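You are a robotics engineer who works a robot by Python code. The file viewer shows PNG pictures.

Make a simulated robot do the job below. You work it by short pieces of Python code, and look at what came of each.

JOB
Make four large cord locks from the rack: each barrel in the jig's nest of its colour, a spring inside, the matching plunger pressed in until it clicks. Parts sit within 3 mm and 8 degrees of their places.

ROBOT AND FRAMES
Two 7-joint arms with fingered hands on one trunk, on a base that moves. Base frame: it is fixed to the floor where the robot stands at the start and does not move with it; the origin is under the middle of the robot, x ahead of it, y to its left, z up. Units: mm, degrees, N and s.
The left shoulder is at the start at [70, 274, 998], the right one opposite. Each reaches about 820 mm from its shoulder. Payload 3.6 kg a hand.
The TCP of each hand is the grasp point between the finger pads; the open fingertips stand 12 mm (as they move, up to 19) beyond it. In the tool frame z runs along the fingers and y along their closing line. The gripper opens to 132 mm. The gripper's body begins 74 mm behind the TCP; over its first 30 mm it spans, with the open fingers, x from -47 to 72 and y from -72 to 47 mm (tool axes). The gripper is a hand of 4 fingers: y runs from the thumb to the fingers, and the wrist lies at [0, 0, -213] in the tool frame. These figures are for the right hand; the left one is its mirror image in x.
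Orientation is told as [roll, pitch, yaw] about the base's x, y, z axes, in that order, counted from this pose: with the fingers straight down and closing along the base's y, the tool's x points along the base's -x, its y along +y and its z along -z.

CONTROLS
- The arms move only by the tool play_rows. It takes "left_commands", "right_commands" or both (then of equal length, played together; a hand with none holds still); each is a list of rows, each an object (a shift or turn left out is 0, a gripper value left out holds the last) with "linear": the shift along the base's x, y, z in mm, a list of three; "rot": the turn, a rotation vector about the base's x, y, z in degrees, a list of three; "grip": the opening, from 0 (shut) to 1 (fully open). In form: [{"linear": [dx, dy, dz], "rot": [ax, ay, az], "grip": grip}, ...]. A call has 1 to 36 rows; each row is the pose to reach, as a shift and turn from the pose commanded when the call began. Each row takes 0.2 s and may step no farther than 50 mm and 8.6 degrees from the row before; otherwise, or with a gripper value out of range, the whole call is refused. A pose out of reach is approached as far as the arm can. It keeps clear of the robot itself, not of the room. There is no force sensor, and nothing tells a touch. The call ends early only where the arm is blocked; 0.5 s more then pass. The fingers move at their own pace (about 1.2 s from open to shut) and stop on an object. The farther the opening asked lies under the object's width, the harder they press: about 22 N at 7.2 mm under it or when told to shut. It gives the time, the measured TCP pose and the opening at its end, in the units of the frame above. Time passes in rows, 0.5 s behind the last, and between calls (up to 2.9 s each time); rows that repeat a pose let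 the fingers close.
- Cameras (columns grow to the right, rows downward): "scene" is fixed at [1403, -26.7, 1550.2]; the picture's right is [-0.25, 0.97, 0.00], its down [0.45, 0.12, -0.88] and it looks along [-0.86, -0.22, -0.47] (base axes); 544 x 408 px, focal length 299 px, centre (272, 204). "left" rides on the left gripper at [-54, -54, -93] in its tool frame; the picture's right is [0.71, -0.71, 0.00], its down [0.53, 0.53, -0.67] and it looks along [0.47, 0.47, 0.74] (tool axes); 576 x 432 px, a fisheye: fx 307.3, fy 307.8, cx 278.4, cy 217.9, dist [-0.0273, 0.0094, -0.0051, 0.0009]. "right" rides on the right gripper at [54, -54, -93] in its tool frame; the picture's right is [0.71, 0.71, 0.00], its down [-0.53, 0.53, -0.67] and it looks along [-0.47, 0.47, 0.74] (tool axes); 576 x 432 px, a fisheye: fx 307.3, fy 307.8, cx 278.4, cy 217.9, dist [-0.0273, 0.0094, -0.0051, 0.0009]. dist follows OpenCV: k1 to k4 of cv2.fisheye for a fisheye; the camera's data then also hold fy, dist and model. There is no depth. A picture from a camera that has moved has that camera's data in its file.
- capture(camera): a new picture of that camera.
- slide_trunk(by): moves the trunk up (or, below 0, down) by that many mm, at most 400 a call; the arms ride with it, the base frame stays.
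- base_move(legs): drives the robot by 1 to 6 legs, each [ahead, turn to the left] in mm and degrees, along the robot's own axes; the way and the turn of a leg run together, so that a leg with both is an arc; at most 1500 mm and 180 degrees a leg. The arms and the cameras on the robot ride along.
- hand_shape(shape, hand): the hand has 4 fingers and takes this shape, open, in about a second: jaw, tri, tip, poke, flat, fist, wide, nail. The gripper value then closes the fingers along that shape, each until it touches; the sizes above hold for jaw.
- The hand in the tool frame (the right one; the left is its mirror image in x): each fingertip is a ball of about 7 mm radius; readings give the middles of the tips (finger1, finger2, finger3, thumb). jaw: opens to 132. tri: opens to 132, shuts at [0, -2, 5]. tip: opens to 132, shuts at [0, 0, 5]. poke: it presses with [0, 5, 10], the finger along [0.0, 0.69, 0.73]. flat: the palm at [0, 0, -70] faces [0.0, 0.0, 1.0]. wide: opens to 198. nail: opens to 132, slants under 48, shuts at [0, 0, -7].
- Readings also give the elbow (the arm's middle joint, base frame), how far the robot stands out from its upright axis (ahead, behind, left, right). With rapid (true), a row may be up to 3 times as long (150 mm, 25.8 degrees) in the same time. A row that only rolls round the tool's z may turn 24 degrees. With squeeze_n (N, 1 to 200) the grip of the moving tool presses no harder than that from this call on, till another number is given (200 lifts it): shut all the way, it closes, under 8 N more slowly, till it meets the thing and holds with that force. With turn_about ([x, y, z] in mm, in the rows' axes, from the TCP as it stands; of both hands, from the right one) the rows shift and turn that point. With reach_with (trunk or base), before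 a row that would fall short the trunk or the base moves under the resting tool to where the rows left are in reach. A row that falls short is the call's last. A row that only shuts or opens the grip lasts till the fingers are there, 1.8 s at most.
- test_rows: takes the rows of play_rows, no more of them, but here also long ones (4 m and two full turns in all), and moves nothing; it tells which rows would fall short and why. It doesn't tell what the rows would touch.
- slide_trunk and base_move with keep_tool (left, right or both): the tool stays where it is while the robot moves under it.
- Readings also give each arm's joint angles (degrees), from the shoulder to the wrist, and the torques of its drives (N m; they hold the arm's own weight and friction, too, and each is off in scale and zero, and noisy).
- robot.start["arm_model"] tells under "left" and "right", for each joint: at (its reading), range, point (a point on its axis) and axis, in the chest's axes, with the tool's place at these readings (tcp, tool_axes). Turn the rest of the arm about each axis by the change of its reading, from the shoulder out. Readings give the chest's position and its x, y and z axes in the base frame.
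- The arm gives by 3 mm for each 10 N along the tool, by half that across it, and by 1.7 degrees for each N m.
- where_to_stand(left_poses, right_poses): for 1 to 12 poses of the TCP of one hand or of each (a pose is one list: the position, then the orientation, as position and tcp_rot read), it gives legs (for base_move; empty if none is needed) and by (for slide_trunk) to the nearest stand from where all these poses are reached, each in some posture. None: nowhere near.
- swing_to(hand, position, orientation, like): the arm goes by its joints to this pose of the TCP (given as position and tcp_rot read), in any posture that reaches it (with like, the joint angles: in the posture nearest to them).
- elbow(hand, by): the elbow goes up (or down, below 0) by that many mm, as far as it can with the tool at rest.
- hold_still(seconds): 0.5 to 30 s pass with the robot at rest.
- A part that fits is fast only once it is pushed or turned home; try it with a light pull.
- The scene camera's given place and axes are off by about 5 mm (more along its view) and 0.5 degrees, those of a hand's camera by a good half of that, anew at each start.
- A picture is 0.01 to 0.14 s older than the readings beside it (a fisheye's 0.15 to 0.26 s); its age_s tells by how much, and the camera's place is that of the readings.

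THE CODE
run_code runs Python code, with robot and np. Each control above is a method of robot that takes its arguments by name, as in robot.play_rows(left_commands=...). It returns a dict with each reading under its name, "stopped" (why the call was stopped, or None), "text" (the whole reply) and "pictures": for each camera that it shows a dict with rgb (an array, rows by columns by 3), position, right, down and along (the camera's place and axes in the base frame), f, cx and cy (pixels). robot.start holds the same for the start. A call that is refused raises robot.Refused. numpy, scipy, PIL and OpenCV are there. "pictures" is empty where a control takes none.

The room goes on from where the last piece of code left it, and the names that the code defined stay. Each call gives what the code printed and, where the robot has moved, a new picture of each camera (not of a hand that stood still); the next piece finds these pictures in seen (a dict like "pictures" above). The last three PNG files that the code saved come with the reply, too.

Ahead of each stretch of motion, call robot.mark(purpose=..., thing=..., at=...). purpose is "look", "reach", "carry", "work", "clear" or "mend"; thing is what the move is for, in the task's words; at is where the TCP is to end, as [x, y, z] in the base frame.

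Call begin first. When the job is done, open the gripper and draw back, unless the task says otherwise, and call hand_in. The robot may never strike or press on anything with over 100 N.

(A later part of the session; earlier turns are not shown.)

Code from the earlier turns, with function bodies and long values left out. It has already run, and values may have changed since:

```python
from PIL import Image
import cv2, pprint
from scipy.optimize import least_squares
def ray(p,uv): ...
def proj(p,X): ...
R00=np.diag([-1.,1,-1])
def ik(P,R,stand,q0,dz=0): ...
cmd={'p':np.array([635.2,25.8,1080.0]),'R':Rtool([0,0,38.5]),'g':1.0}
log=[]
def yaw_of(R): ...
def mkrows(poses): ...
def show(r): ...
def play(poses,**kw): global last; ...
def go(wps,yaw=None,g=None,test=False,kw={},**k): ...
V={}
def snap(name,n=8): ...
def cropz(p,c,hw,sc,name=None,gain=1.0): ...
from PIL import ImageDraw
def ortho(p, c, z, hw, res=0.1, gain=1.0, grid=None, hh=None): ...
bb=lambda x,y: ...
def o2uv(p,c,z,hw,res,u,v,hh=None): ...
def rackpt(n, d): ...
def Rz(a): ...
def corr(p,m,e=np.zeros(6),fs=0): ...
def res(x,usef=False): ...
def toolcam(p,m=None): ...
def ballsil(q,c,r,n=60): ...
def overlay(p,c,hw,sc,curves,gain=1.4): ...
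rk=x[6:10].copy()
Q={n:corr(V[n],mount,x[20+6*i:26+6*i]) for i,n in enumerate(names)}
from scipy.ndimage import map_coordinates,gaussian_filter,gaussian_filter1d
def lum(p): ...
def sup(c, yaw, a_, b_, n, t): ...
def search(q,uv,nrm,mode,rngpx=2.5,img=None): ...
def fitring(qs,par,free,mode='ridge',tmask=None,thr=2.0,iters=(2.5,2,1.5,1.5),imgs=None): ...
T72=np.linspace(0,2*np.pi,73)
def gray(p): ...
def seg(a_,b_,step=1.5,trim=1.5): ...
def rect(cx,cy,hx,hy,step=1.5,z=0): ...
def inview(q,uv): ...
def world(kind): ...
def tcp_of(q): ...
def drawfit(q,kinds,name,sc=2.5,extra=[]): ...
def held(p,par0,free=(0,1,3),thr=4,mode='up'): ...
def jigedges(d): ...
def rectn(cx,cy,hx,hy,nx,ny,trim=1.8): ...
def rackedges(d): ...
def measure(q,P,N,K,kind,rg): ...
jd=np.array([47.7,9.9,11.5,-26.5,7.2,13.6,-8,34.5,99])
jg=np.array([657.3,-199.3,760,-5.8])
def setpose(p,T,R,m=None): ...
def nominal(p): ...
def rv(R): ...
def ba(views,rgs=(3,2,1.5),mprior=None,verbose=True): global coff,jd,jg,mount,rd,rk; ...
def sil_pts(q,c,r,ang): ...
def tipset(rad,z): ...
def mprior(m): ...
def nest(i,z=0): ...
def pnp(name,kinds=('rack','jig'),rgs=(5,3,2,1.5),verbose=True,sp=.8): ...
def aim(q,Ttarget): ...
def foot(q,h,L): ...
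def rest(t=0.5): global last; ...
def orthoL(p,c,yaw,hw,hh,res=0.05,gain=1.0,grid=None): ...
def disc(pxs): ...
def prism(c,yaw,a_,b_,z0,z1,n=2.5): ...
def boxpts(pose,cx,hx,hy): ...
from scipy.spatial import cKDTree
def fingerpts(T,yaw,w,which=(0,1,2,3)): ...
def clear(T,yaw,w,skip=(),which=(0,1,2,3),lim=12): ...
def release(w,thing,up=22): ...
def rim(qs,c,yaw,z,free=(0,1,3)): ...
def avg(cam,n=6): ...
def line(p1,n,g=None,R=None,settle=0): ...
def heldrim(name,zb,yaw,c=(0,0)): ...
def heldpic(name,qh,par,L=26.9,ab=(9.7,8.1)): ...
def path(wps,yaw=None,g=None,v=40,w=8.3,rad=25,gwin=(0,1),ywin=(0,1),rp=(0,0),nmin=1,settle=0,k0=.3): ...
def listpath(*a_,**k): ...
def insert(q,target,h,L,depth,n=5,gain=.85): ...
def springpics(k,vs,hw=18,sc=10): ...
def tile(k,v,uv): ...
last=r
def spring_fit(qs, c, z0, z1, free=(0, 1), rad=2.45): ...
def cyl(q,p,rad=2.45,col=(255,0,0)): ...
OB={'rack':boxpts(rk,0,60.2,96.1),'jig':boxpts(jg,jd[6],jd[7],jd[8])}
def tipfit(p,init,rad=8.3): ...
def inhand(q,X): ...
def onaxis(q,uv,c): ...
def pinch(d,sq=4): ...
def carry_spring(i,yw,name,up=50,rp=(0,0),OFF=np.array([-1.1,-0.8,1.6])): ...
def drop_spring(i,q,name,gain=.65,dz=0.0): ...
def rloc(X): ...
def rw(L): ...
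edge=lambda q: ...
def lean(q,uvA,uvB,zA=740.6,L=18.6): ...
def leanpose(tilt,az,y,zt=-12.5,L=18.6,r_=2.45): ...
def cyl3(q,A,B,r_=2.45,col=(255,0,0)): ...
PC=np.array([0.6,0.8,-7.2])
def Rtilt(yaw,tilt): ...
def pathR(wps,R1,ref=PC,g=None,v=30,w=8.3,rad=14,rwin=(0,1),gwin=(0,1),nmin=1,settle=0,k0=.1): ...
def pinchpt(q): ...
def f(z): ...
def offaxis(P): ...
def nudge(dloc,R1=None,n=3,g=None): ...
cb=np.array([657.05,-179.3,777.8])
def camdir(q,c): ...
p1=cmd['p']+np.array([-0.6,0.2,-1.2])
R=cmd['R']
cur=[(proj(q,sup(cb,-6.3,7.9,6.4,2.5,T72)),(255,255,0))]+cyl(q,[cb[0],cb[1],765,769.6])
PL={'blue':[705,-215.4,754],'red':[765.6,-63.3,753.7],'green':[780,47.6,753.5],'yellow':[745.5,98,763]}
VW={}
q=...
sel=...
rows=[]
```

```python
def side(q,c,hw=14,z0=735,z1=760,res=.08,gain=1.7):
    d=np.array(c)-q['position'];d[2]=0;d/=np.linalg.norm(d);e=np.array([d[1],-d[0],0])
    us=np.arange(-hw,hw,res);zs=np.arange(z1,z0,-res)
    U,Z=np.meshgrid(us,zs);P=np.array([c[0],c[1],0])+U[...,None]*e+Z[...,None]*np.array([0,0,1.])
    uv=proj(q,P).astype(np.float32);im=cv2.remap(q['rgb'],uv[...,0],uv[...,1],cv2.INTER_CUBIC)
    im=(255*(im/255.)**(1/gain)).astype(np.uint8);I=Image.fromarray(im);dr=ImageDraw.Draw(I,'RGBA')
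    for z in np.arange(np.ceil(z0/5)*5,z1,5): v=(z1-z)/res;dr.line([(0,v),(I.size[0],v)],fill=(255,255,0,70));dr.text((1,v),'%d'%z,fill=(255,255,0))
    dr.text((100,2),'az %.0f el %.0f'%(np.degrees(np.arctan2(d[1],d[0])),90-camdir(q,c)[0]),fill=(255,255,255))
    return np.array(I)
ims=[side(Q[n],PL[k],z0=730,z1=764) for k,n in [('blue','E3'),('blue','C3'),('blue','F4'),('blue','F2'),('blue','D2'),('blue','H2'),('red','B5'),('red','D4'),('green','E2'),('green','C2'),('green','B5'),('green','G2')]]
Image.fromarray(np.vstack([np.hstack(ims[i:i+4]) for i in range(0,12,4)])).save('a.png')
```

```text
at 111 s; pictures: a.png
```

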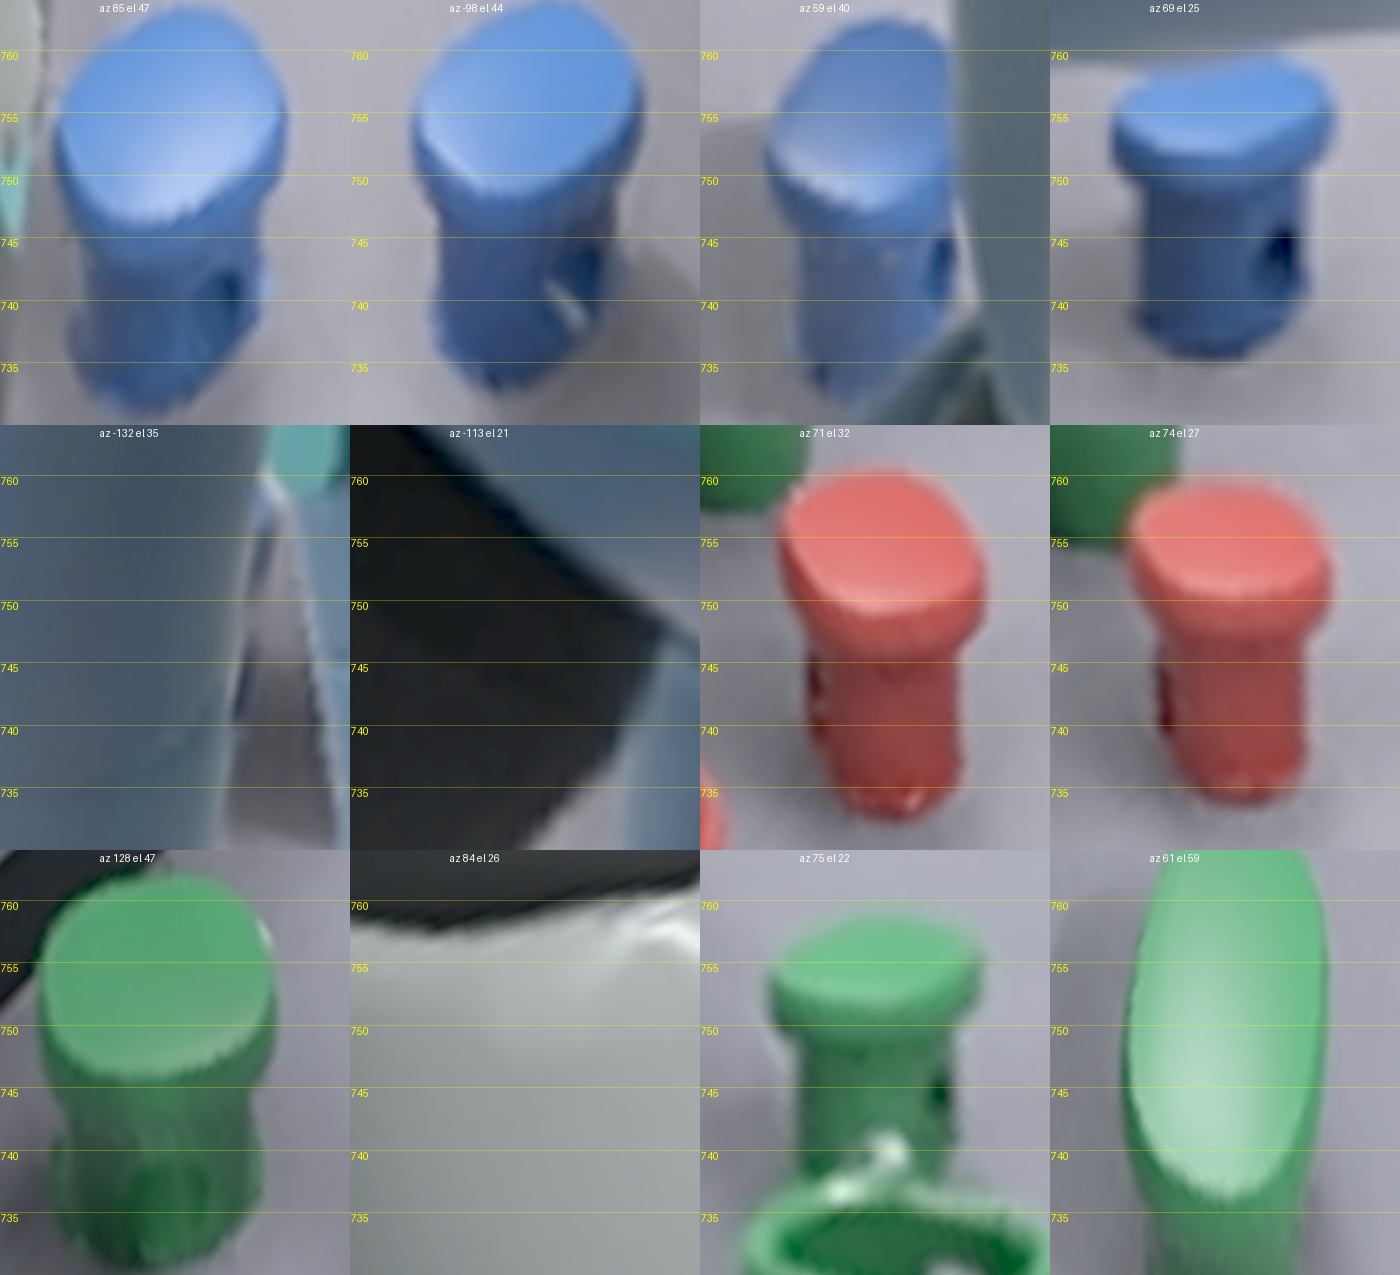

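```python
from scipy.spatial import ConvexHull
from scipy.ndimage import label,binary_fill_holes
def chroma(im,k):
    R_,G_,B_=[im[...,i].astype(float) for i in range(3)]
    return {'blue':B_-(R_+G_)/2,'red':R_-(G_+B_)/2,'green':G_-(R_+B_)/2,'yellow':(R_+G_)/2-B_}[k]
# model: x,y,ztop,yaw, a,b,n, thick, sa,sb, L
def plrings(m,R=None):
    c=np.array(m[:3]);T=np.linspace(0,2*np.pi,90,endpoint=False);Z=np.array([0,0,1.]);O=np.zeros(3)
    head=np.vstack([sup(O,m[3],m[4]-.5,m[5]-.5,m[6],T),sup(O-Z*.7,m[3],m[4],m[5],m[6],T),sup(O-Z*(m[7]-.7),m[3],m[4],m[5],m[6],T),sup(O-Z*m[7],m[3],m[4]-.5,m[5]-.5,m[6],T),[Z*.4]])
    stem=np.vstack([sup(O-Z*m[7],m[3],m[8],m[9],m[6],T),sup(O-Z*m[10],m[3],m[8],m[9],m[6],T)])
    if R is not None: head=head@R.T;stem=stem@R.T
    return head+c,stem+c
def plsil(q,m,R=None,stem=True):
    H=[]
    for P in plrings(m,R)[:2 if stem else 1]:
        uv=proj(q,P);H.append((ConvexHull(uv),uv))
    return H
def plsd(H,pts): return np.min([ (pts@h.equations[:,:2].T+h.equations[:,2]).max(1) for h,uv in H],axis=0)
def plmeas(q,m,k,rg,R=None,stem=True):
    H=plsil(q,m,R);pts=[];nr=[]
    for j,(h,uv) in enumerate(H[:2 if stem else 1]):
        v=uv[h.vertices];v=np.vstack([v,v[:1]]);Ls=np.r_[0,np.cumsum(np.linalg.norm(np.diff(v,axis=0),axis=1))]
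        s=np.arange(0,Ls[-1],1.2);P=np.c_[np.interp(s,Ls,v[:,0]),np.interp(s,Ls,v[:,1])]
        tg=np.roll(P,-1,0)-np.roll(P,1,0);tg/=np.linalg.norm(tg,axis=1)[:,None];n_=np.c_[tg[:,1],-tg[:,0]]
        n_*=np.sign(((P-P.mean(0))*n_).sum(1))[:,None]
        ok=plsd([H[1-j]],P)>1.0;pts.append(P[ok]);nr.append(n_[ok])
    P=np.vstack(pts);N=np.vstack(nr);im=q['rgb'].astype(float)
    s_=np.arange(-rg-4,rg+4.01,.1);S=P[:,None,:]+s_[None,:,None]*N[:,None,:]
    prof=np.stack([map_coordinates(im[...,i],[S[...,1],S[...,0]],order=3,mode='nearest') for i in range(3)],-1)
    C=chroma(prof,k);Lm=prof@[.299,.587,.114]
    f=-gaussian_filter1d(C,6,axis=1,order=1)*10+.5*np.abs(gaussian_filter1d(Lm,6,axis=1,order=1))*10
    f[:,np.abs(s_)>rg]=-1e9;i=f.argmax(1);st=f[np.arange(len(i)),i]
    ok=(np.abs(s_[i])<rg-.11)&(st>5)&(C[:,:15].mean(1)>25)&(C[:,-15:].mean(1)<(26 if k=='blue' else 20))&(P[:,0]>3)&(P[:,0]<572)&(P[:,1]>3)&(P[:,1]<428)
    return (P+s_[i,None]*N)[ok]
def plfit(qs,m,k,free,rgs=(5,3,2,1.5),stem=True):
    m=np.array(m,float);free=list(free)
    for rg in rgs:
        M=[plmeas(q,m,k,rg,stem=stem) for q in qs]
        def f(z):
            mm=m.copy();mm[free]=z
            return np.concatenate([plsd(plsil(q,mm,stem=stem),P) for q,P in zip(qs,M) if len(P)])
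        r=least_squares(f,m[free],loss='soft_l1',f_scale=.3,diff_step=None,x_scale=1.0);m[free]=r.x
    sd=np.sqrt(np.diag(np.linalg.pinv(r.jac.T@r.jac)))*np.std(r.fun)
    return m,sd,np.std(r.fun),[len(x) for x in M],M
def pldraw(q,m,P=None,hw=36,sc=5,R=None):
    cur=[(np.vstack([uv[h.vertices],uv[h.vertices][:1]]),(255,255,255)) for h,uv in plsil(q,m,R)]
    if P is not None: cur+=[(np.array([p,p+[.2,0]]),(0,0,0)) for p in P]
    return overlay(q,proj(q,np.array(m[:3])-[0,0,3]),hw,sc,cur,1.5)
sh=[9.4,7.5,2.4,3.6,7.4,5.8,16.1]
ini={'blue':[704.6,-215.7,754.9,115],'red':[764.8,-64.3,754.9,8],'green':[779.5,46.5,754.9,135],'yellow':[745.8,96.8,764,-6.5]}
sel={'blue':['B5','B3','H4','D4','J3','E3','C3','J1'],'red':['D2','D1','B5','D4','B1'],'green':['H1','G1','H2','G2','E2','A1'],'yellow':['H1','H2','A2','E2','A1','E1']}
PM={};rows=[]
for k in ini:
    qs=[Q[n] for n in sel[k]]
    m,sd,rm,n,M=plfit(qs,ini[k]+sh,k,(0,1,2,3),stem=k!='yellow')
    if k in('blue','green'): 
        m2,sd2,rm2,n2,M=plfit(qs,m,k,range(11),rgs=(2,1.5));print('   full',m2,sd2,rm2)
    PM[k]=m;print(k,m[:4],sd,round(rm,2),n)
    ims=[pldraw(q,m,P,hw=32,sc=4) for q,P in zip(qs,M)][:5]
    rows.append(np.hstack(ims))
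Image.fromarray(np.vstack(rows)).save('a.png')
```

```text
full [ 704.89 -215.78  756.35  118.42    9.08    7.4     2.46    4.09    7.58    4.94   17.38] [0.02 0.02 0.08 0.55 0.05 0.04 0.05 0.33 0.09 0.12 0.21] 0.488811392893245
blue [ 704.84 -215.82  756.11  119.62] [0.02 0.02 0.04 0.62] 0.52 [94, 84, 87, 90, 74, 77, 82, 79]
red [765.47 -65.41 756.11   0.94] [0.03 0.03 0.05 0.67] 0.42 [108, 100, 70, 59, 64]
   full [779.77  45.89 756.44 135.83   9.21   7.17   2.52   4.62   7.92   5.54  16.69] [0.03 0.03 0.1  0.86 0.07 0.04 0.07 0.49 0.16 0.11 0.35] 0.5819779615739749
green [779.71  45.9  756.04 138.78] [0.03 0.04 0.07 1.05] 0.68 [100, 101, 86, 104, 75, 0]
yellow [745.88  96.   763.94  -7.64] [0.03 0.03 0.04 0.63] 0.4 [73, 68, 78, 44, 43, 41]
at 111 s; pictures: a.png
```

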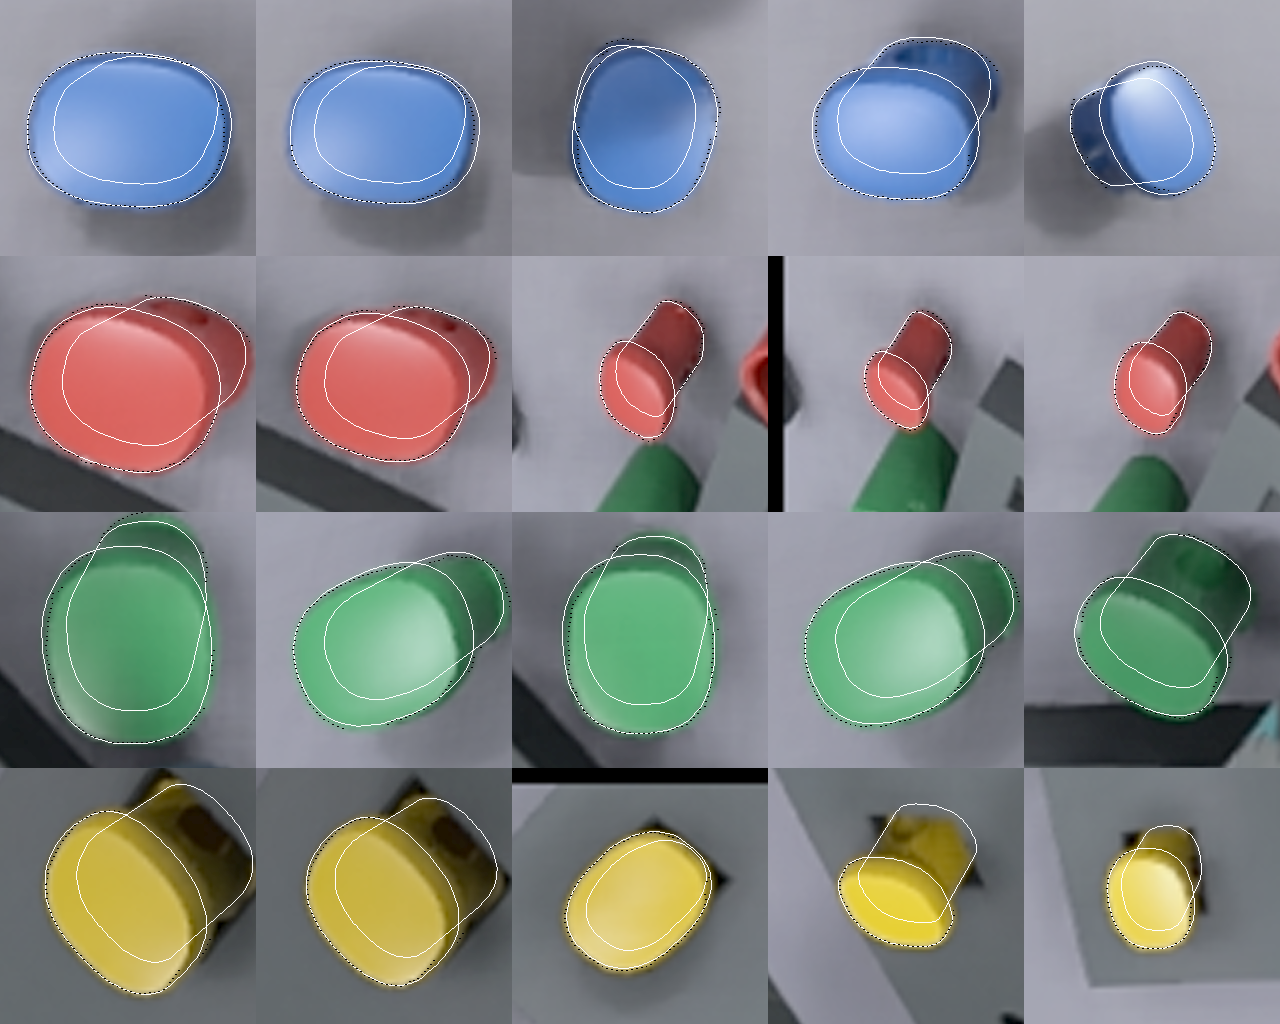

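```python
sh=[9.2,7.3,2.45,4.0,7.6,5.4,17.1]
for k in ini:
    qs=[Q[n] for n in sel[k]]
    m,sd,rm,n,M=plfit(qs,list(PM[k][:4])+sh,k,(0,1,2,3),stem=k!='yellow',rgs=(2,1.5));PM[k]=m;print(k,m[:4],sd,round(rm,2),n)
L=[]
for n,q in Q.items():
    s=0
    for c in ([860,-64,748],[863,1,748]):
        uv=proj(q,np.array(c,float))
        if 0<uv[0]<576 and 0<uv[1]<432 and np.hypot(uv[0]-278,uv[1]-218)<330 and (np.array(c)-q['position'])@q['along']>0: s+=1
    if s: L.append((n,s,np.round(camdir(q,[860,-30,748]))))
print(L)
ims=[orthoL(Q[n],np.array([840,-30,750.]),0,90,70,res=.3,gain=1.7,grid=20) for n in ['E1','D1','H2','C1']]
Image.fromarray(np.vstack([np.hstack(ims[:2]),np.hstack(ims[2:])])).save('a.png')
```

```text
blue [ 704.89 -215.79  756.51  117.75] [0.02 0.02 0.04 0.59] 0.53 [97, 81, 87, 95, 76, 81, 82, 81]
red [765.52 -65.51 756.55   1.05] [0.02 0.03 0.05 0.58] 0.44 [118, 109, 72, 61, 67]
green [779.75  45.89 756.39 136.96] [0.03 0.03 0.06 0.92] 0.61 [96, 105, 92, 104, 75, 0]
yellow [745.95  96.01 764.21  -8.48] [0.03 0.03 0.04 0.65] 0.42 [73, 66, 76, 44, 42, 41]
[('R2', 2, array([ 29., 486.])), ('A1', 1, array([ 44., 276.])), ('R0', 2, array([ 54., 721.])), ('C1', 2, array([ 54., 218.])), ('C2', 2, array([ 57., 208.])), ('F1', 2, array([ 75., 458.])), ('F2', 2, array([ 77., 457.])), ('F3', 2, array([ 77., 456.])), ('F4', 2, array([ 71., 419.])), ('F5', 2, array([ 71., 421.])), ('H1', 2, array([ 44., 149.])), ('H2', 2, array([ 41., 161.]))]
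at 111 s; pictures: a.png
```

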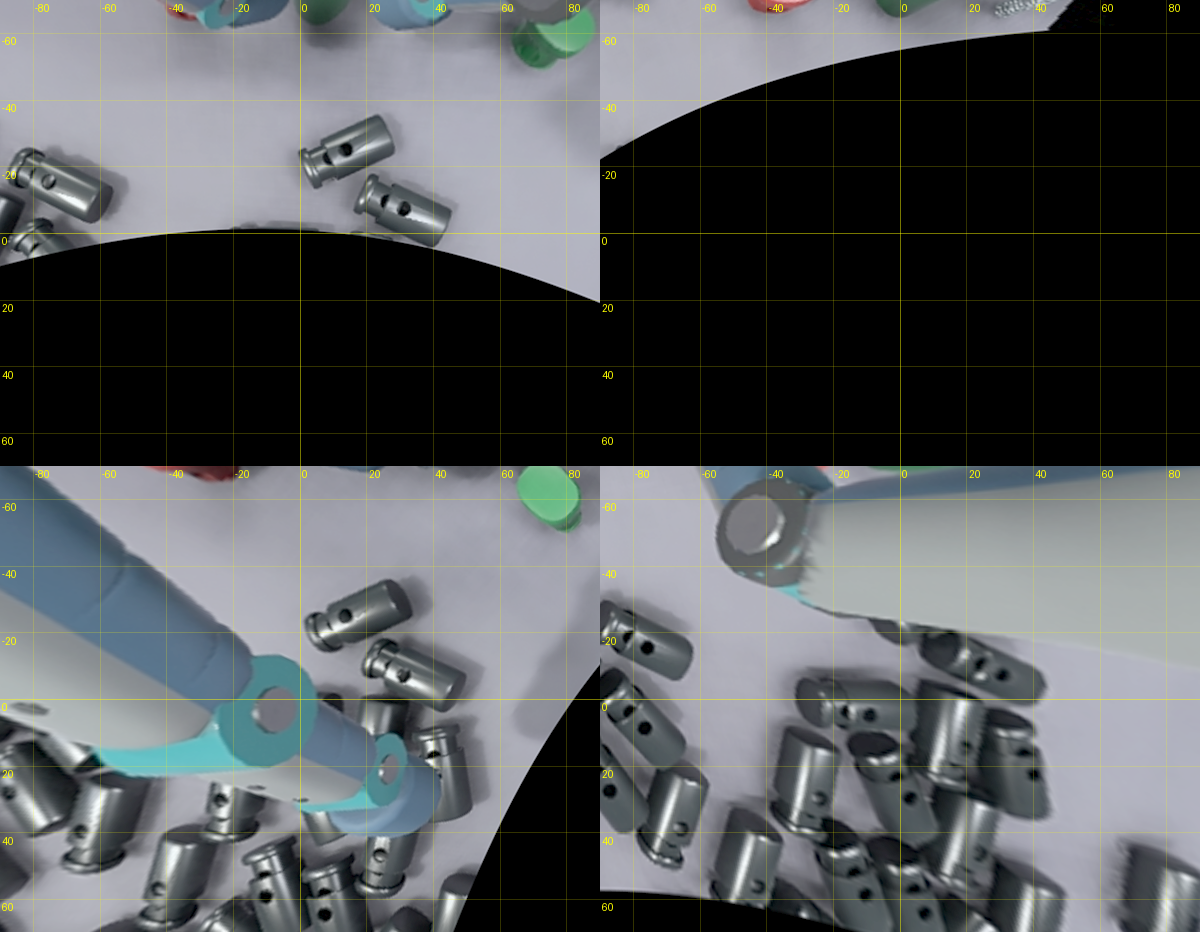

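```python
print(jg,jd,rk, list(OB.keys()))
for k in PM:
    c=PM[k][:3];print(k,'jig loc',Rz(-jg[3])@(c-jg[:3]),'rack loc',Rz(-rk[3])@(c-np.array(rk[:3])))
T=lambda k:PM[k][:3]+[0,0,4.8]
for w in (22,24,26,28):
    print('w',w)
    print(' blue jaw',[ (y,clear(T('blue'),y,w)) for y in (117.8,125,133)])
    print(' yellow jaw',clear(T('yellow'),171.5,w))
    print(' red tip',clear(T('red'),181,w,which=(1,3)), clear(T('red'),173.7,w,which=(1,3)))
    print(' green tip',[(y,clear(T('green'),y,w,which=(1,3))) for y in (137,147,152,157)])
# tip readings logged in tip shape
S=set()
for l in log:
    t=np.array(l['right_fingertips'])
    if abs(t[0,0])>80: S.add((l['right_gripper_width'],)+tuple(t.ravel()))
for s in sorted(S): print(s[0],np.array(s[1:]).reshape(4,3).tolist())
```

```text
[ 654.42 -203.18  760.09   -6.28] [ 48.08  10.01  11.57 -26.11   7.15  13.47  -6.63  32.83  99.89] [698.21  28.72 751.89  -6.27] ['rack', 'jig', 'n1', 'n2', 'n3', 'n4']
blue jig loc [51.54 -7.01 -3.59] rack loc [  33.33 -242.32    4.62]
red jig loc [ 95.37 149.    -3.55] rack loc [ 77.2  -86.31   4.66]
green jig loc [ 97.32 261.29  -3.71] rack loc [79.18 25.97  4.5 ]
yellow jig loc [ 58.24 307.4    4.12] rack loc [40.12 72.1  12.33]
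w 22
 blue jaw [(117.8, {'jig': -1.8, 'n2': 5.9}), (125, {'jig': -0.2, 'n2': 9.1, 'n3': 11.6}), (133, {'jig': -0.3, 'n3': 8.6})]
 yellow jaw {'rack': 4.4}
 red tip {'rack': 7.2} {'rack': 9.5}
 green tip [(137, {'rack': 0.8}), (147, {'rack': 3.3}), (152, {'rack': 4.7}), (157, {'rack': 6.1})]
w 24
 blue jaw [(117.8, {'jig': -2.4, 'n2': 5.3}), (125, {'jig': -0.8, 'n2': 8.6, 'n3': 11.1}), (133, {'jig': -0.9, 'n3': 8.0})]
 yellow jaw {'rack': 4.4}
 red tip {'rack': 7.1} {'rack': 9.5}
 green tip [(137, {'rack': 0.3}), (147, {'rack': 2.9}), (152, {'rack': 4.3}), (157, {'rack': 5.9})]
w 26
 blue jaw [(117.8, {'jig': -3.1, 'n2': 4.8}), (125, {'jig': -1.4, 'n2': 8.2, 'n3': 10.6}), (133, {'jig': -1.5, 'n3': 7.3})]
 yellow jaw {'rack': 4.4}
 red tip {'rack': 7.0} {'rack': 9.5}
 green tip [(137, {'rack': -0.2}), (147, {'rack': 2.5}), (152, {'rack': 4.0}), (157, {'rack': 5.6})]
w 28
 blue jaw [(117.8, {'jig': -3.7, 'n2': 4.3}), (125, {'jig': -2.0, 'n2': 7.8, 'n3': 10.1}), (133, {'jig': -2.2, 'n3': 6.8})]
 yellow jaw {'rack': 4.4}
 red tip {'rack': 6.9} {'rack': 9.5}
 green tip [(137, {'rack': -0.7}), (147, {'rack': 2.1}), (152, {'rack': 3.6}), (157, {'rack': 5.3})]
0.0 [[82.6, 0.1, 1.1], [0.0, 7.7, 6.0], [-83.7, -0.2, 0.0], [-0.3, -6.3, 5.7]]
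0.0 [[87.2, 0.4, -1.8], [-0.4, 8.9, 5.6], [-91.0, 0.2, -3.5], [0.4, -5.9, 6.0]]
0.0 [[87.3, -0.1, -1.9], [0.0, 7.7, 6.0], [-85.1, -0.4, -2.6], [-0.3, -6.3, 5.7]]
0.1 [[83.8, -0.1, 0.3], [-0.1, 8.3, 5.3], [-82.4, -0.6, 0.3], [-1.2, -7.3, 6.2]]
0.1 [[84.2, -0.3, -0.1], [-0.1, 8.3, 5.3], [-83.0, -0.2, 0.2], [-1.2, -7.3, 6.2]]
0.1 [[87.3, -0.6, -1.4], [0.1, 7.1, 6.2], [-87.9, -0.5, -3.3], [0.5, -7.7, 6.0]]
0.1 [[87.5, -0.3, -2.3], [0.1, 7.1, 6.2], [-90.4, -0.1, -4.1], [-0.5, -7.2, 5.6]]
0.2 [[86.5, -0.5, -1.4], [0.2, 3.8, 4.4], [-87.6, 0.0, -2.5], [0.3, -3.0, 5.3]]
3.0 [[94.0, 0.2, -7.9], [0.0, 8.6, 5.0], [-90.7, -0.1, -5.0], [0.4, -6.5, 5.6]]
14.2 [[96.5, 0.4, -9.7], [0.5, 14.3, 6.3], [-94.2, 0.1, -8.1], [0.2, -14.6, 6.2]]
14.8 [[92.6, 0.5, -5.4], [-0.4, 14.7, 6.0], [-96.6, -0.4, -8.7], [0.2, -14.6, 6.2]]
15.2 [[95.7, 0.6, -8.4], [-0.3, 15.4, 5.2], [-95.8, 0.5, -9.3], [0.4, -14.8, 5.9]]
15.2 [[95.7, 0.6, -8.4], [-0.3, 15.4, 5.2], [-95.5, 0.6, -8.6], [0.4, -14.8, 5.9]]
15.6 [[94.3, 0.2, -7.6], [-0.6, 15.3, 5.1], [-88.4, 0.2, -2.5], [-0.8, -15.1, 5.8]]
15.9 [[95.5, 0.4, -8.0], [-0.6, 15.3, 5.1], [-96.6, 0.3, -8.9], [-0.8, -15.1, 5.8]]
16.6 [[94.9, 0.2, -7.1], [0.5, 15.0, 5.1], [-95.2, 0.1, -9.0], [0.0, -15.8, 6.2]]
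17.0 [[95.8, 0.0, -10.2], [-0.6, 14.2, 4.3], [-92.1, 0.7, -6.1], [0.2, -14.9, 5.0]]
17.1 [[94.5, 0.0, -7.7], [-0.3, 14.6, 4.4], [-92.3, -0.4, -5.3], [-0.4, -15.7, 5.1]]
17.3 [[94.5, 0.0, -7.7], [-0.2, 13.0, 4.3], [-91.2, -0.2, -5.2], [-0.4, -15.7, 5.1]]
17.3 [[95.8, 0.0, -10.2], [-0.6, 14.2, 4.3], [-92.1, 0.7, -6.1], [-0.5, -15.9, 6.4]]
at 111 s; pictures: none, as the robot has not moved
```

```python
qt=toolcam(V['J3'])
for nm,uv,yy in [('tip',(488,64),0),('j1',(474,79),-7),('j2',(455,154),-9),('base',(408,372),-5)]:
    d=ray(qt,uv);o=qt['position'];print(nm,o+d*(yy-o[1])/d[1])
def tipfingers(T,R,w):
    r_=w/2+7;sl=np.interp(w,[0,27,60,132],[12.5,11,8,0]);o=[]
    pl=lambda P:np.vstack([np.linspace(P[i],P[i+1],12) for i in range(len(P)-1)])
    for s in (1,-1):
        o.append(pl(np.array([[0,s*r_,7],[0,s*(r_+sl),-8],[0,s*(r_+2.2*sl),-32.]])))
        xi,zi=np.interp(w,[0,3,15,30],[85,90,95.5,97]),np.interp(w,[0,3,15,30],[1,-3,-6,-8])
        o.append(pl(np.array([[s*xi,0,zi+1],[s*(xi-6),0,zi-18],[s*(xi-18),0,zi-45],[s*40,0,-95.]])))
    return [T+P@R.T for P in o]
OBT={k:cKDTree(P) for k,P in OB.items()}
def setob(k,P): OB[k]=P;OBT[k]=cKDTree(P)
for k in PM: setob(k,prism(PM[k],PM[k][3],9.2,7.3,742,PM[k][2]))
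def clear3(poses,skip=(),lim=8,off=np.array([-1,-1.2,1.5]),w=None):
    res_={}
    for i,(p,R,g) in enumerate(poses):
        F=tipfingers(p+off,R,w if w is not None else (cmd['g'] if g is None else g)*132)
        for j,f in enumerate(F):
            for k,t in list(OBT.items())+[('table',None)]:
                if k in skip: continue
                d=(f[:,2].min()-738.8 if t is None else t.query(f)[0].min())-7.5
                key=(k,['f2','f1','th','f3'][j])
                if d<lim and d<res_.get(key,(99,))[0]: res_[key]=(round(float(d),1),i)
    return res_
OFF=np.array([-1,-1.2,1.5])
Rb=Rtilt(193,0)
gp=PM['blue'][:3]+[0,0,-2.2]      # pinch point on the head's side
hov=gp-OFF+[0,0,17]
P0=cmd['p']+cmd['R']@R00@PC
ps=pathR([P0+[2,-1,20],hov+[-8,6,32],hov],Rb,g=22/132,v=30,rwin=(0.1,.9),settle=1)
print(len(ps),clear3(ps))
fin=[(gp-OFF-Rb@R00@PC,Rb,22/132)];print(clear3(fin))
print(robot.test_rows(right_commands=mkrows(ps))['text'])
print(robot.test_rows(right_commands=mkrows([(nest(3,45),Rtilt(249,0),None),(nest(3,25),Rtilt(249,0),None)]))['text'])
```

```text
tip [ 93.63   0.   -11.33]
j1 [ 81.67  -7.   -23.83]
j2 [ 62.56  -9.   -44.74]
base [ 37.37  -5.   -78.91]
11 {('table', 'f3'): (4.7, 0)}
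{('blue', 'f2'): (2.2, 0), ('blue', 'th'): (3.7, 0), ('jig', 'f3'): (-0.1, 0)}
every row is in reach
right fingertips at the last pose, as now bent (base frame): [[797.0, -193.0, 787.0], [708.0, -229.0, 774.0], [611.0, -236.0, 788.0], [701.0, -199.0, 773.0]]
every row is in reach
right fingertips at the last pose, as now bent (base frame): [[690.0, -92.0, 795.0], [670.0, -186.0, 782.0], [621.0, -270.0, 796.0], [641.0, -175.0, 781.0]]
at 111 s; pictures: scene
```

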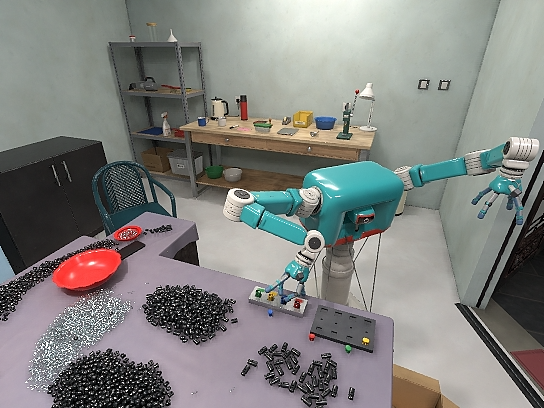

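```python
c=np.array([790,-193,742.]);L=[]
for n,q in Q.items():
    uv=proj(q,c+[15,0,0])
    if 0<uv[0]<576 and 0<uv[1]<432 and np.hypot(uv[0]-278,uv[1]-218)<330 and (c-q['position'])@q['along']>0: L.append((n,np.round(camdir(q,c))))
print(L)
ims=[orthoL(Q[n],c,0,90,70,res=.3,gain=1.5,grid=20) for n in [l[0] for l in sorted(L,key=lambda l:l[1][1])[:4]]]
Image.fromarray(np.vstack([np.hstack(ims[:2]),np.hstack(ims[2:])])).save('a.png')
```

```text
[('R0', array([ 45., 614.])), ('C3', array([ 42., 192.])), ('C4', array([ 44., 183.])), ('D1', array([ 35., 162.])), ('D2', array([ 38., 150.])), ('D3', array([ 42., 192.])), ('D4', array([ 45., 183.])), ('E1', array([ 52., 218.])), ('E2', array([ 55., 208.])), ('E3', array([ 51., 223.])), ('F0', array([ 55., 271.])), ('F1', array([ 65., 295.])), ('F2', array([ 68., 292.])), ('F3', array([ 68., 291.])), ('F4', array([ 58., 269.])), ('F5', array([ 58., 271.])), ('H1', array([ 67., 286.])), ('H2', array([ 64., 292.]))]
at 111 s; pictures: a.png
```

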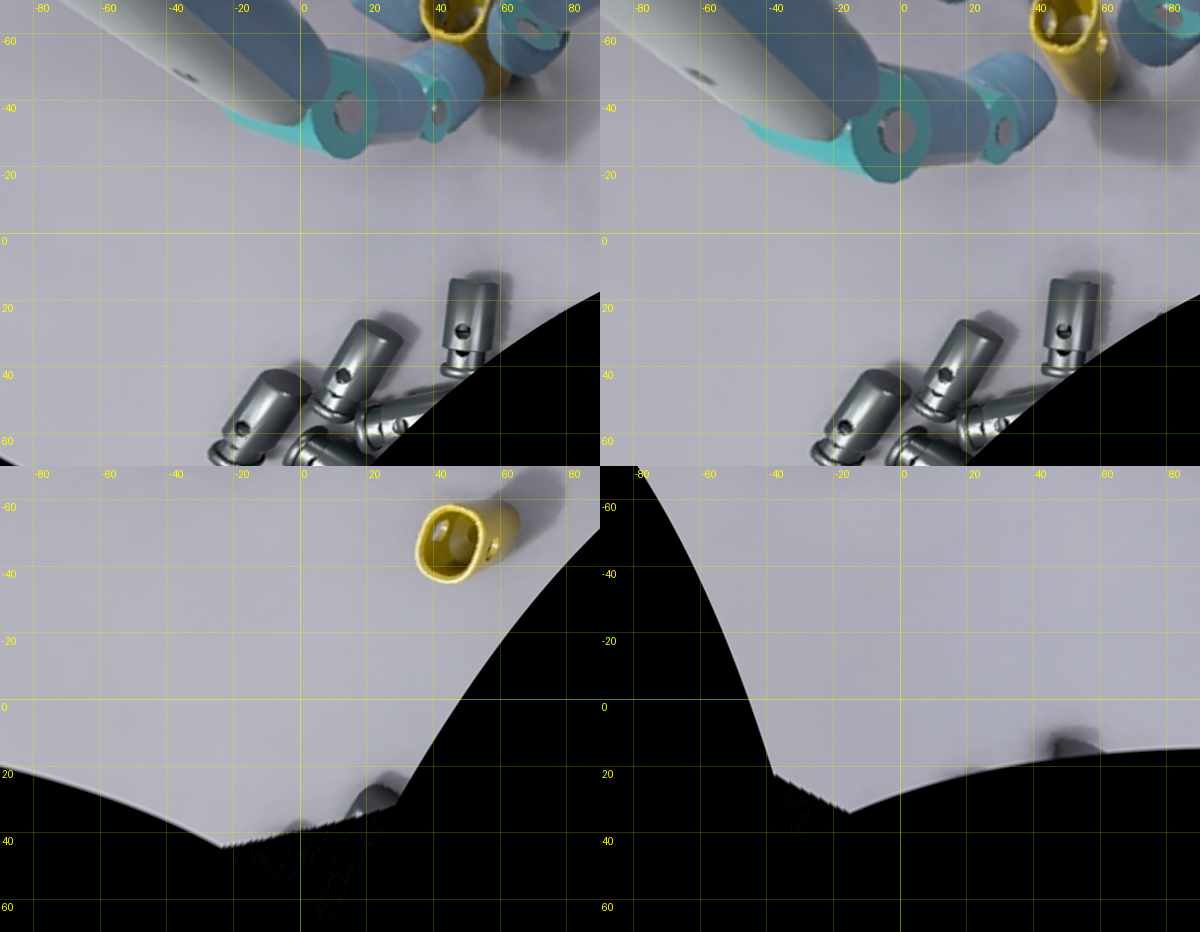

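```python
def tipfingers(T,R,w):
    r_=w/2+7;sl=np.interp(w,[0,27,60,132],[12.5,11,8,0]);o=[]
    pl=lambda P:np.vstack([np.linspace(P[i],P[i+1],12) for i in range(len(P)-1)])
    for s in (1,-1):
        o.append(pl(np.array([[0,s*r_,7],[0,s*(r_+sl),-8],[0,s*(r_+2.2*sl),-32.]])))
        xi,zi=np.interp(w,[0,3,15,30],[85,90,95.5,97]),np.interp(w,[0,3,15,30],[1,-3,-6,-8])
        o.append(pl(np.array([[s*xi,0,zi+1],[s*(xi-12),0,zi-15],[s*(xi-31),0,zi-36],[s*37,0,-79.]])))
    return [T+P@R.T for P in o]
Rb=Rtilt(193,-5)
ps=pathR([P0+[2,-1,20],hov+[-8,6,32],hov],Rb,g=22/132,v=30,rwin=(0.1,.9),settle=1)
print(len(ps),clear3(ps))
fin=[(gp-OFF-Rb@R00@PC,Rb,22/132)];print(clear3(fin),clear3(fin,w=3))
robot.mark(purpose="reach",thing="blue plunger",at=[float(v) for v in fin[0][0]])
play(ps);cmd['yaw']=193
snap('K1');q=pnp('K1')
m,sd,rm,n,M=plfit([q],PM['blue'],'blue',(0,1,3),rgs=(3,2,1.5));print(m[:4],sd,rm,n)
print('pinch-target',pinchpt(q)-gp,'in hand',inhand(q,gp))
Image.fromarray(pldraw(q,m,M[0],hw=70,sc=6)).save('a.png')
```

```text
11 {('table', 'f3'): (4.7, 0)}
{('blue', 'f2'): (2.2, 0), ('blue', 'th'): (3.7, 0)} {('blue', 'f2'): (-7.1, 0), ('blue', 'th'): (-5.8, 0), ('jig', 'f3'): (3.7, 0), ('n2', 'f3'): (6.7, 0)}
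t 113.3 stop None | pos [706.1, -214.9, 778.6] rot [-0.3, -4.9, -167.0] w 20.5 | cmd [ 706.9  -213.53  776.93] [   0.   -5. -167.]
  tips [[94.9, 0.2, -7.1], [1.0, 17.2, 5.3], [-95.2, 0.1, -9.0], [0.0, -18.4, 6.3]] q [74.4, 111.1, -81.2, 104.8, -71.8, 76.3, -56.5] tq [5.26, 6.3, 4.94, -0.73, -0.05, 0.16, 0.06]
K1 n [0, 207] rms 0.31 sd [0.11 0.12 0.21] | TCP [ 706.1  -213.35  777.4 ] [   0.07   -4.87 -167.24] -cmd [-0.81  0.18  0.47]
[ 704.81 -215.48  756.51  116.1 ] [0.04 0.04 0.87] 0.3554591565337434 [98]
pinch-target [ 0.21  1.38 15.97] in hand [ -0.25   2.08 -23.16]
at 113 s; pictures: scene, right, a.png
```

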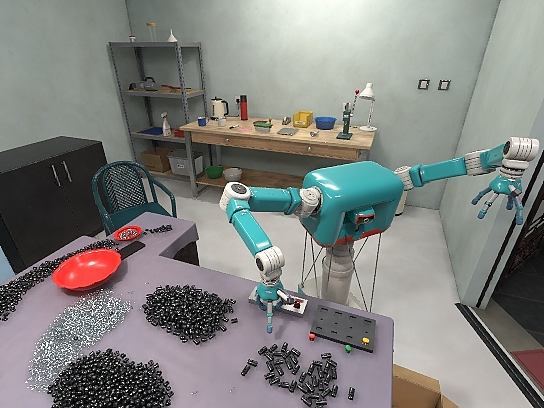

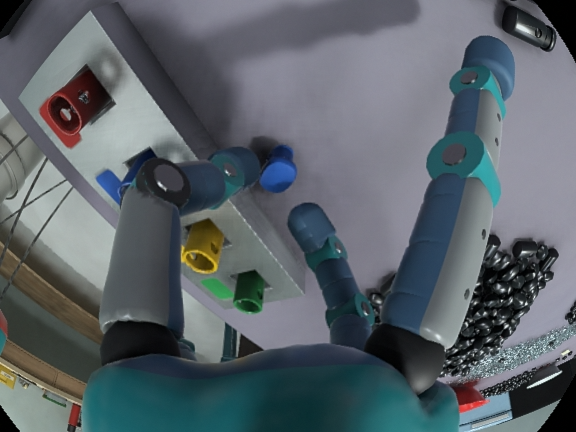

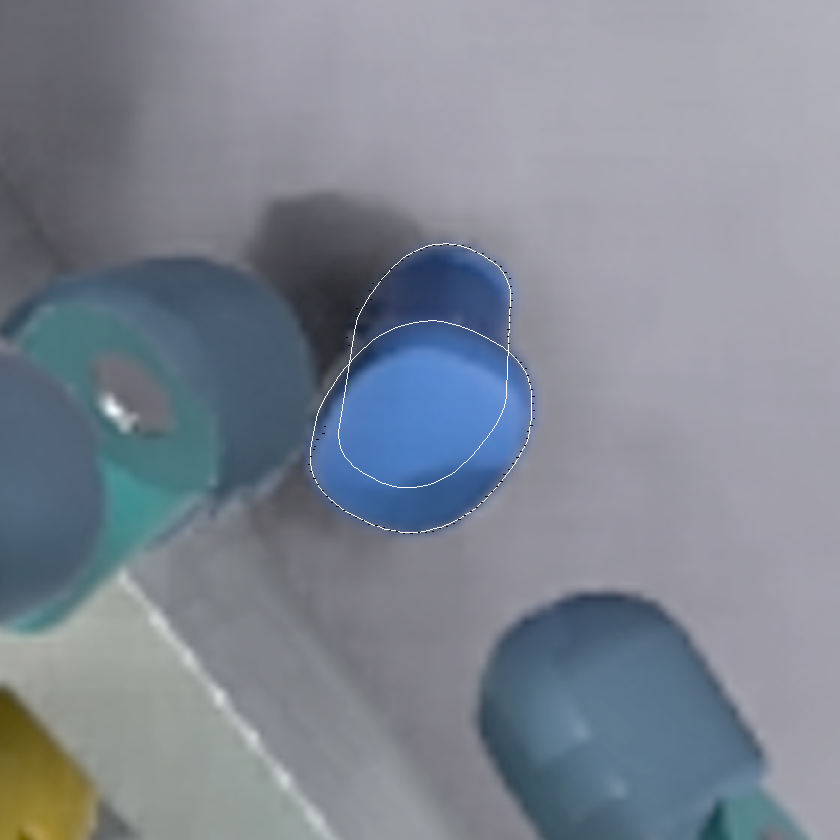

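```python
PM['blue'][:2]=m[:2];gp=PM['blue'][:3]+[0,0,-2.2]
d=gp-pinchpt(q);tg=cmd['p']+d+[0,0,-0.3]
play(line(tg,4,settle=1))
snap('K2');q=pnp('K2')
m,sd,rm,n,M=plfit([q],PM['blue'],'blue',(0,1,3),rgs=(3,2,1.5));print(m[:4],sd,rm,n)
gp=m[:3]+[0,0,-2.2]
print('pinch-target',pinchpt(q)-gp,'in hand',inhand(q,gp))
Image.fromarray(pldraw(q,m,M[0],hw=70,sc=6)).save('a.png')
```

```text
t 114.7 stop None | pos [705.0, -215.5, 762.5] rot [-0.2, -4.9, -167.1] w 20.5 | cmd [ 706.61 -214.6   760.66] [   0.   -5. -167.]
  tips [[94.9, 0.2, -7.1], [1.0, 17.2, 5.3], [-95.2, 0.1, -9.0], [0.0, -18.4, 6.3]] q [72.7, 110.5, -82.2, 105.1, -72.6, 73.5, -56.3] tq [5.94, 7.04, 5.16, -0.9, 0.03, 0.27, 0.06]
K2 n [0, 193] rms 0.33 sd [0.14 0.11 0.2 ] | TCP [ 705.06 -215.5   761.14] [   0.02   -4.8  -167.13] -cmd [-1.55 -0.89  0.48]
[ 704.92 -215.47  756.51  117.77] [0.03 0.03 0.66] 0.3189122922041756 [112]
pinch-target [-0.85 -1.08 -0.29] in hand [-0.44 -0.06 -6.82]
at 115 s; pictures: scene, right, a.png
```

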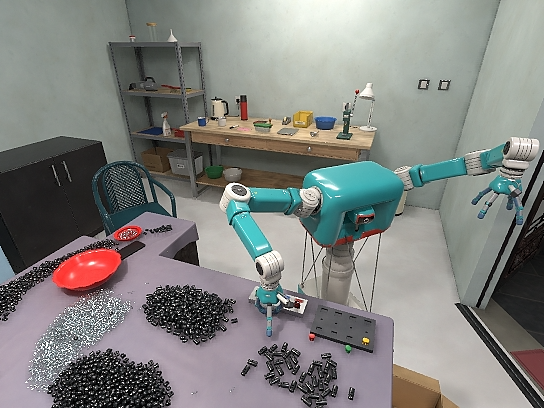

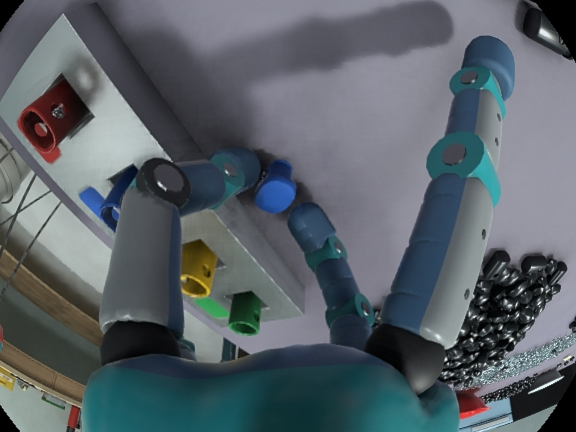

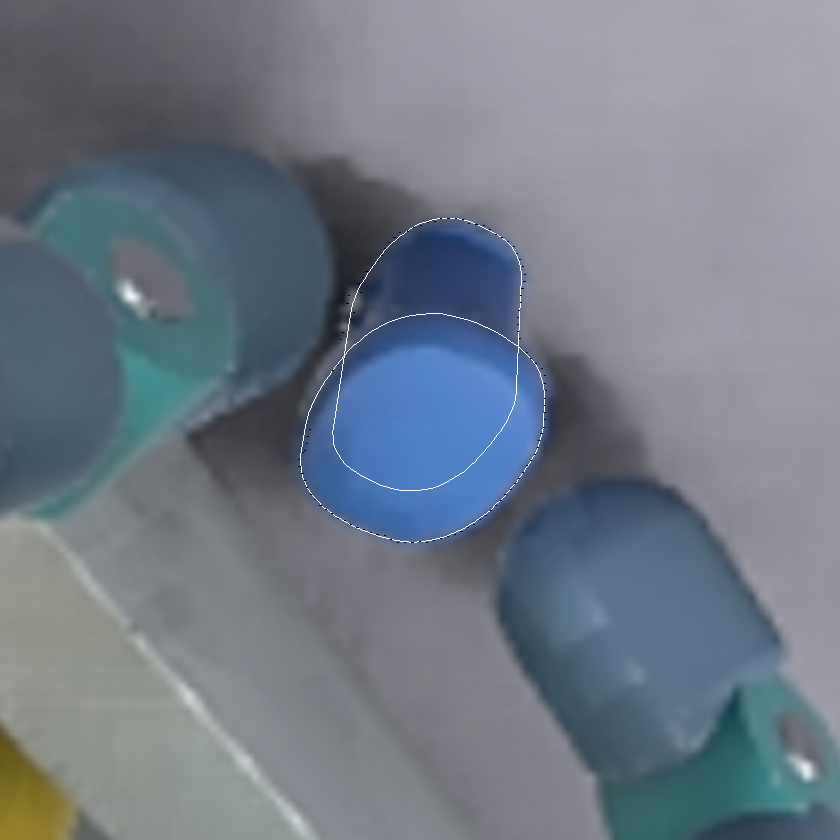

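```python
p1=cmd['p']+[0.8,0.4,0];R=cmd['R']
play([(p1,R,18.5/132),(p1,R,15/132),(p1,R,11.5/132),(p1,R,8/132),(p1,R,8/132)],squeeze_n=6)
snap('K3');q=pnp('K3')
m,sd,rm,n,M=plfit([q],m,'blue',(0,1,3),rgs=(3,2,1.5));print(m[:4],sd,rm,n)
gp=m[:3]+[0,0,-2.2]
print('pinch-target',pinchpt(q)-gp,'in hand',inhand(q,gp))
Image.fromarray(pldraw(q,m,M[0],hw=70,sc=6)).save('a.png')
```

```text
t 116.3 stop None | pos [705.6, -215.0, 763.6] rot [-0.2, -4.9, -167.1] w 15.5 | cmd [ 707.41 -214.2   760.66] [   0.   -5. -167.]
  tips [[84.4, -0.2, 0.1], [-0.5, 12.1, 4.5], [-83.6, 0.8, 0.3], [-0.5, -12.4, 4.6]] q [72.8, 110.4, -82.1, 104.9, -72.6, 73.6, -56.3] tq [5.63, 6.74, 4.72, -1.13, 0.06, 0.23, 0.02]
K3 n [0, 189] rms 0.34 sd [0.15 0.11 0.21] | TCP [ 705.44 -214.65  761.69] [   0.02   -4.82 -167.13] -cmd [-1.97 -0.44  1.03]
[ 704.78 -215.81  756.51  104.33] [0.04 0.05 1.27] 0.3322785601007126 [73]
pinch-target [-0.34  0.11  0.26] in hand [ 0.27  0.99 -7.43]
at 116 s; pictures: scene, right, a.png
```

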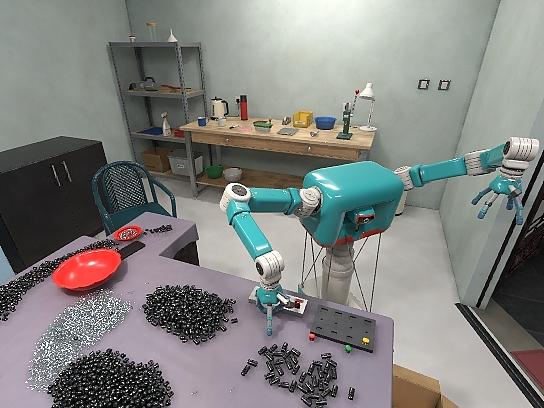

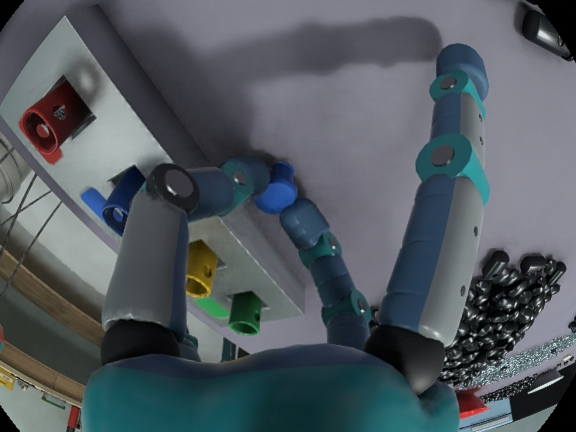

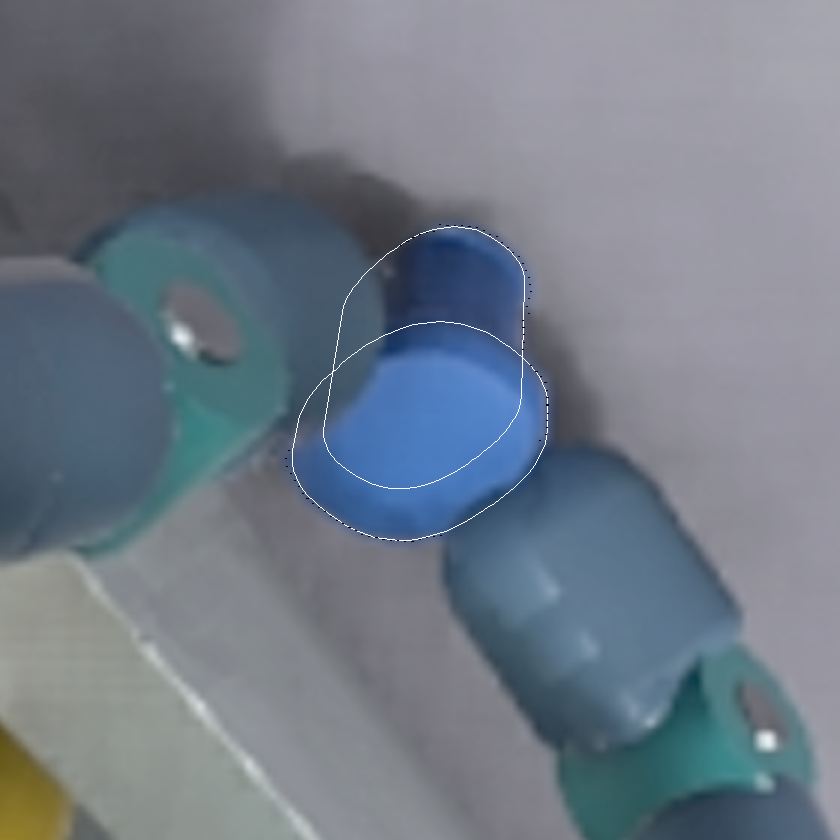

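```python
def plpts(T,R,h,Rh): # held plunger points; h: top centre in the hand frame, Rh: its axes in the hand frame
    hd,st=plrings([0,0,0,0]+sh);P=np.vstack([hd[::3],st[::3]])@Rh.T+h
    return T+P@(R@R00).T
def clearheld(poses,h,Rh,skip=(),lim=8):
    res_={}
    for i,(p,R,g) in enumerate(poses):
        P=plpts(p+OFF,R,h,Rh)
        for k,t in OBT.items():
            if k in skip: continue
            d=t.query(P)[0].min()
            if d<lim and d<res_.get(k,(99,))[0]: res_[k]=(round(float(d),1),i)
    return res_
h=inhand(q,m[:3]);Rh=(q['TR']@R00).T@Rz(m[3]);print(h,rv(Rh))
for k in ['blue']: OB.pop(k);OBT.pop(k)
Rp=Rtilt(262.3,-5)
top=nest(3,17.7+4+17.3)
tp=top-OFF-Rp@R00@(h-PC)
P0=cmd['p']+cmd['R']@R00@PC
ps=pathR([P0+[1,0,34],tp+[16,-12,9],tp],Rp,v=28,rwin=(.22,.92),settle=1,rad=16)
print(len(ps),clear3(ps,w=0),clearheld(ps,h,Rh))
print(robot.test_rows(right_commands=mkrows(ps))['text'])
robot.mark(purpose="carry",thing="blue plunger into the blue barrel",at=[float(v) for v in ps[-1][0]-[0,0,13]])
```

```text
[ 0.46  0.99 -5.24] [ -3.73   3.8  -88.48]
13 {('jig', 'f3'): (4.0, 0), ('n2', 'f3'): (3.3, 0)} {'n3': (4.0, 11)}
every row is in reach
right fingertips at the last pose, as now bent (base frame): [[667.0, -94.0, 797.0], [668.0, -180.0, 801.0], [645.0, -261.0, 812.0], [644.0, -177.0, 801.0]]
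at 116 s; pictures: scene
```

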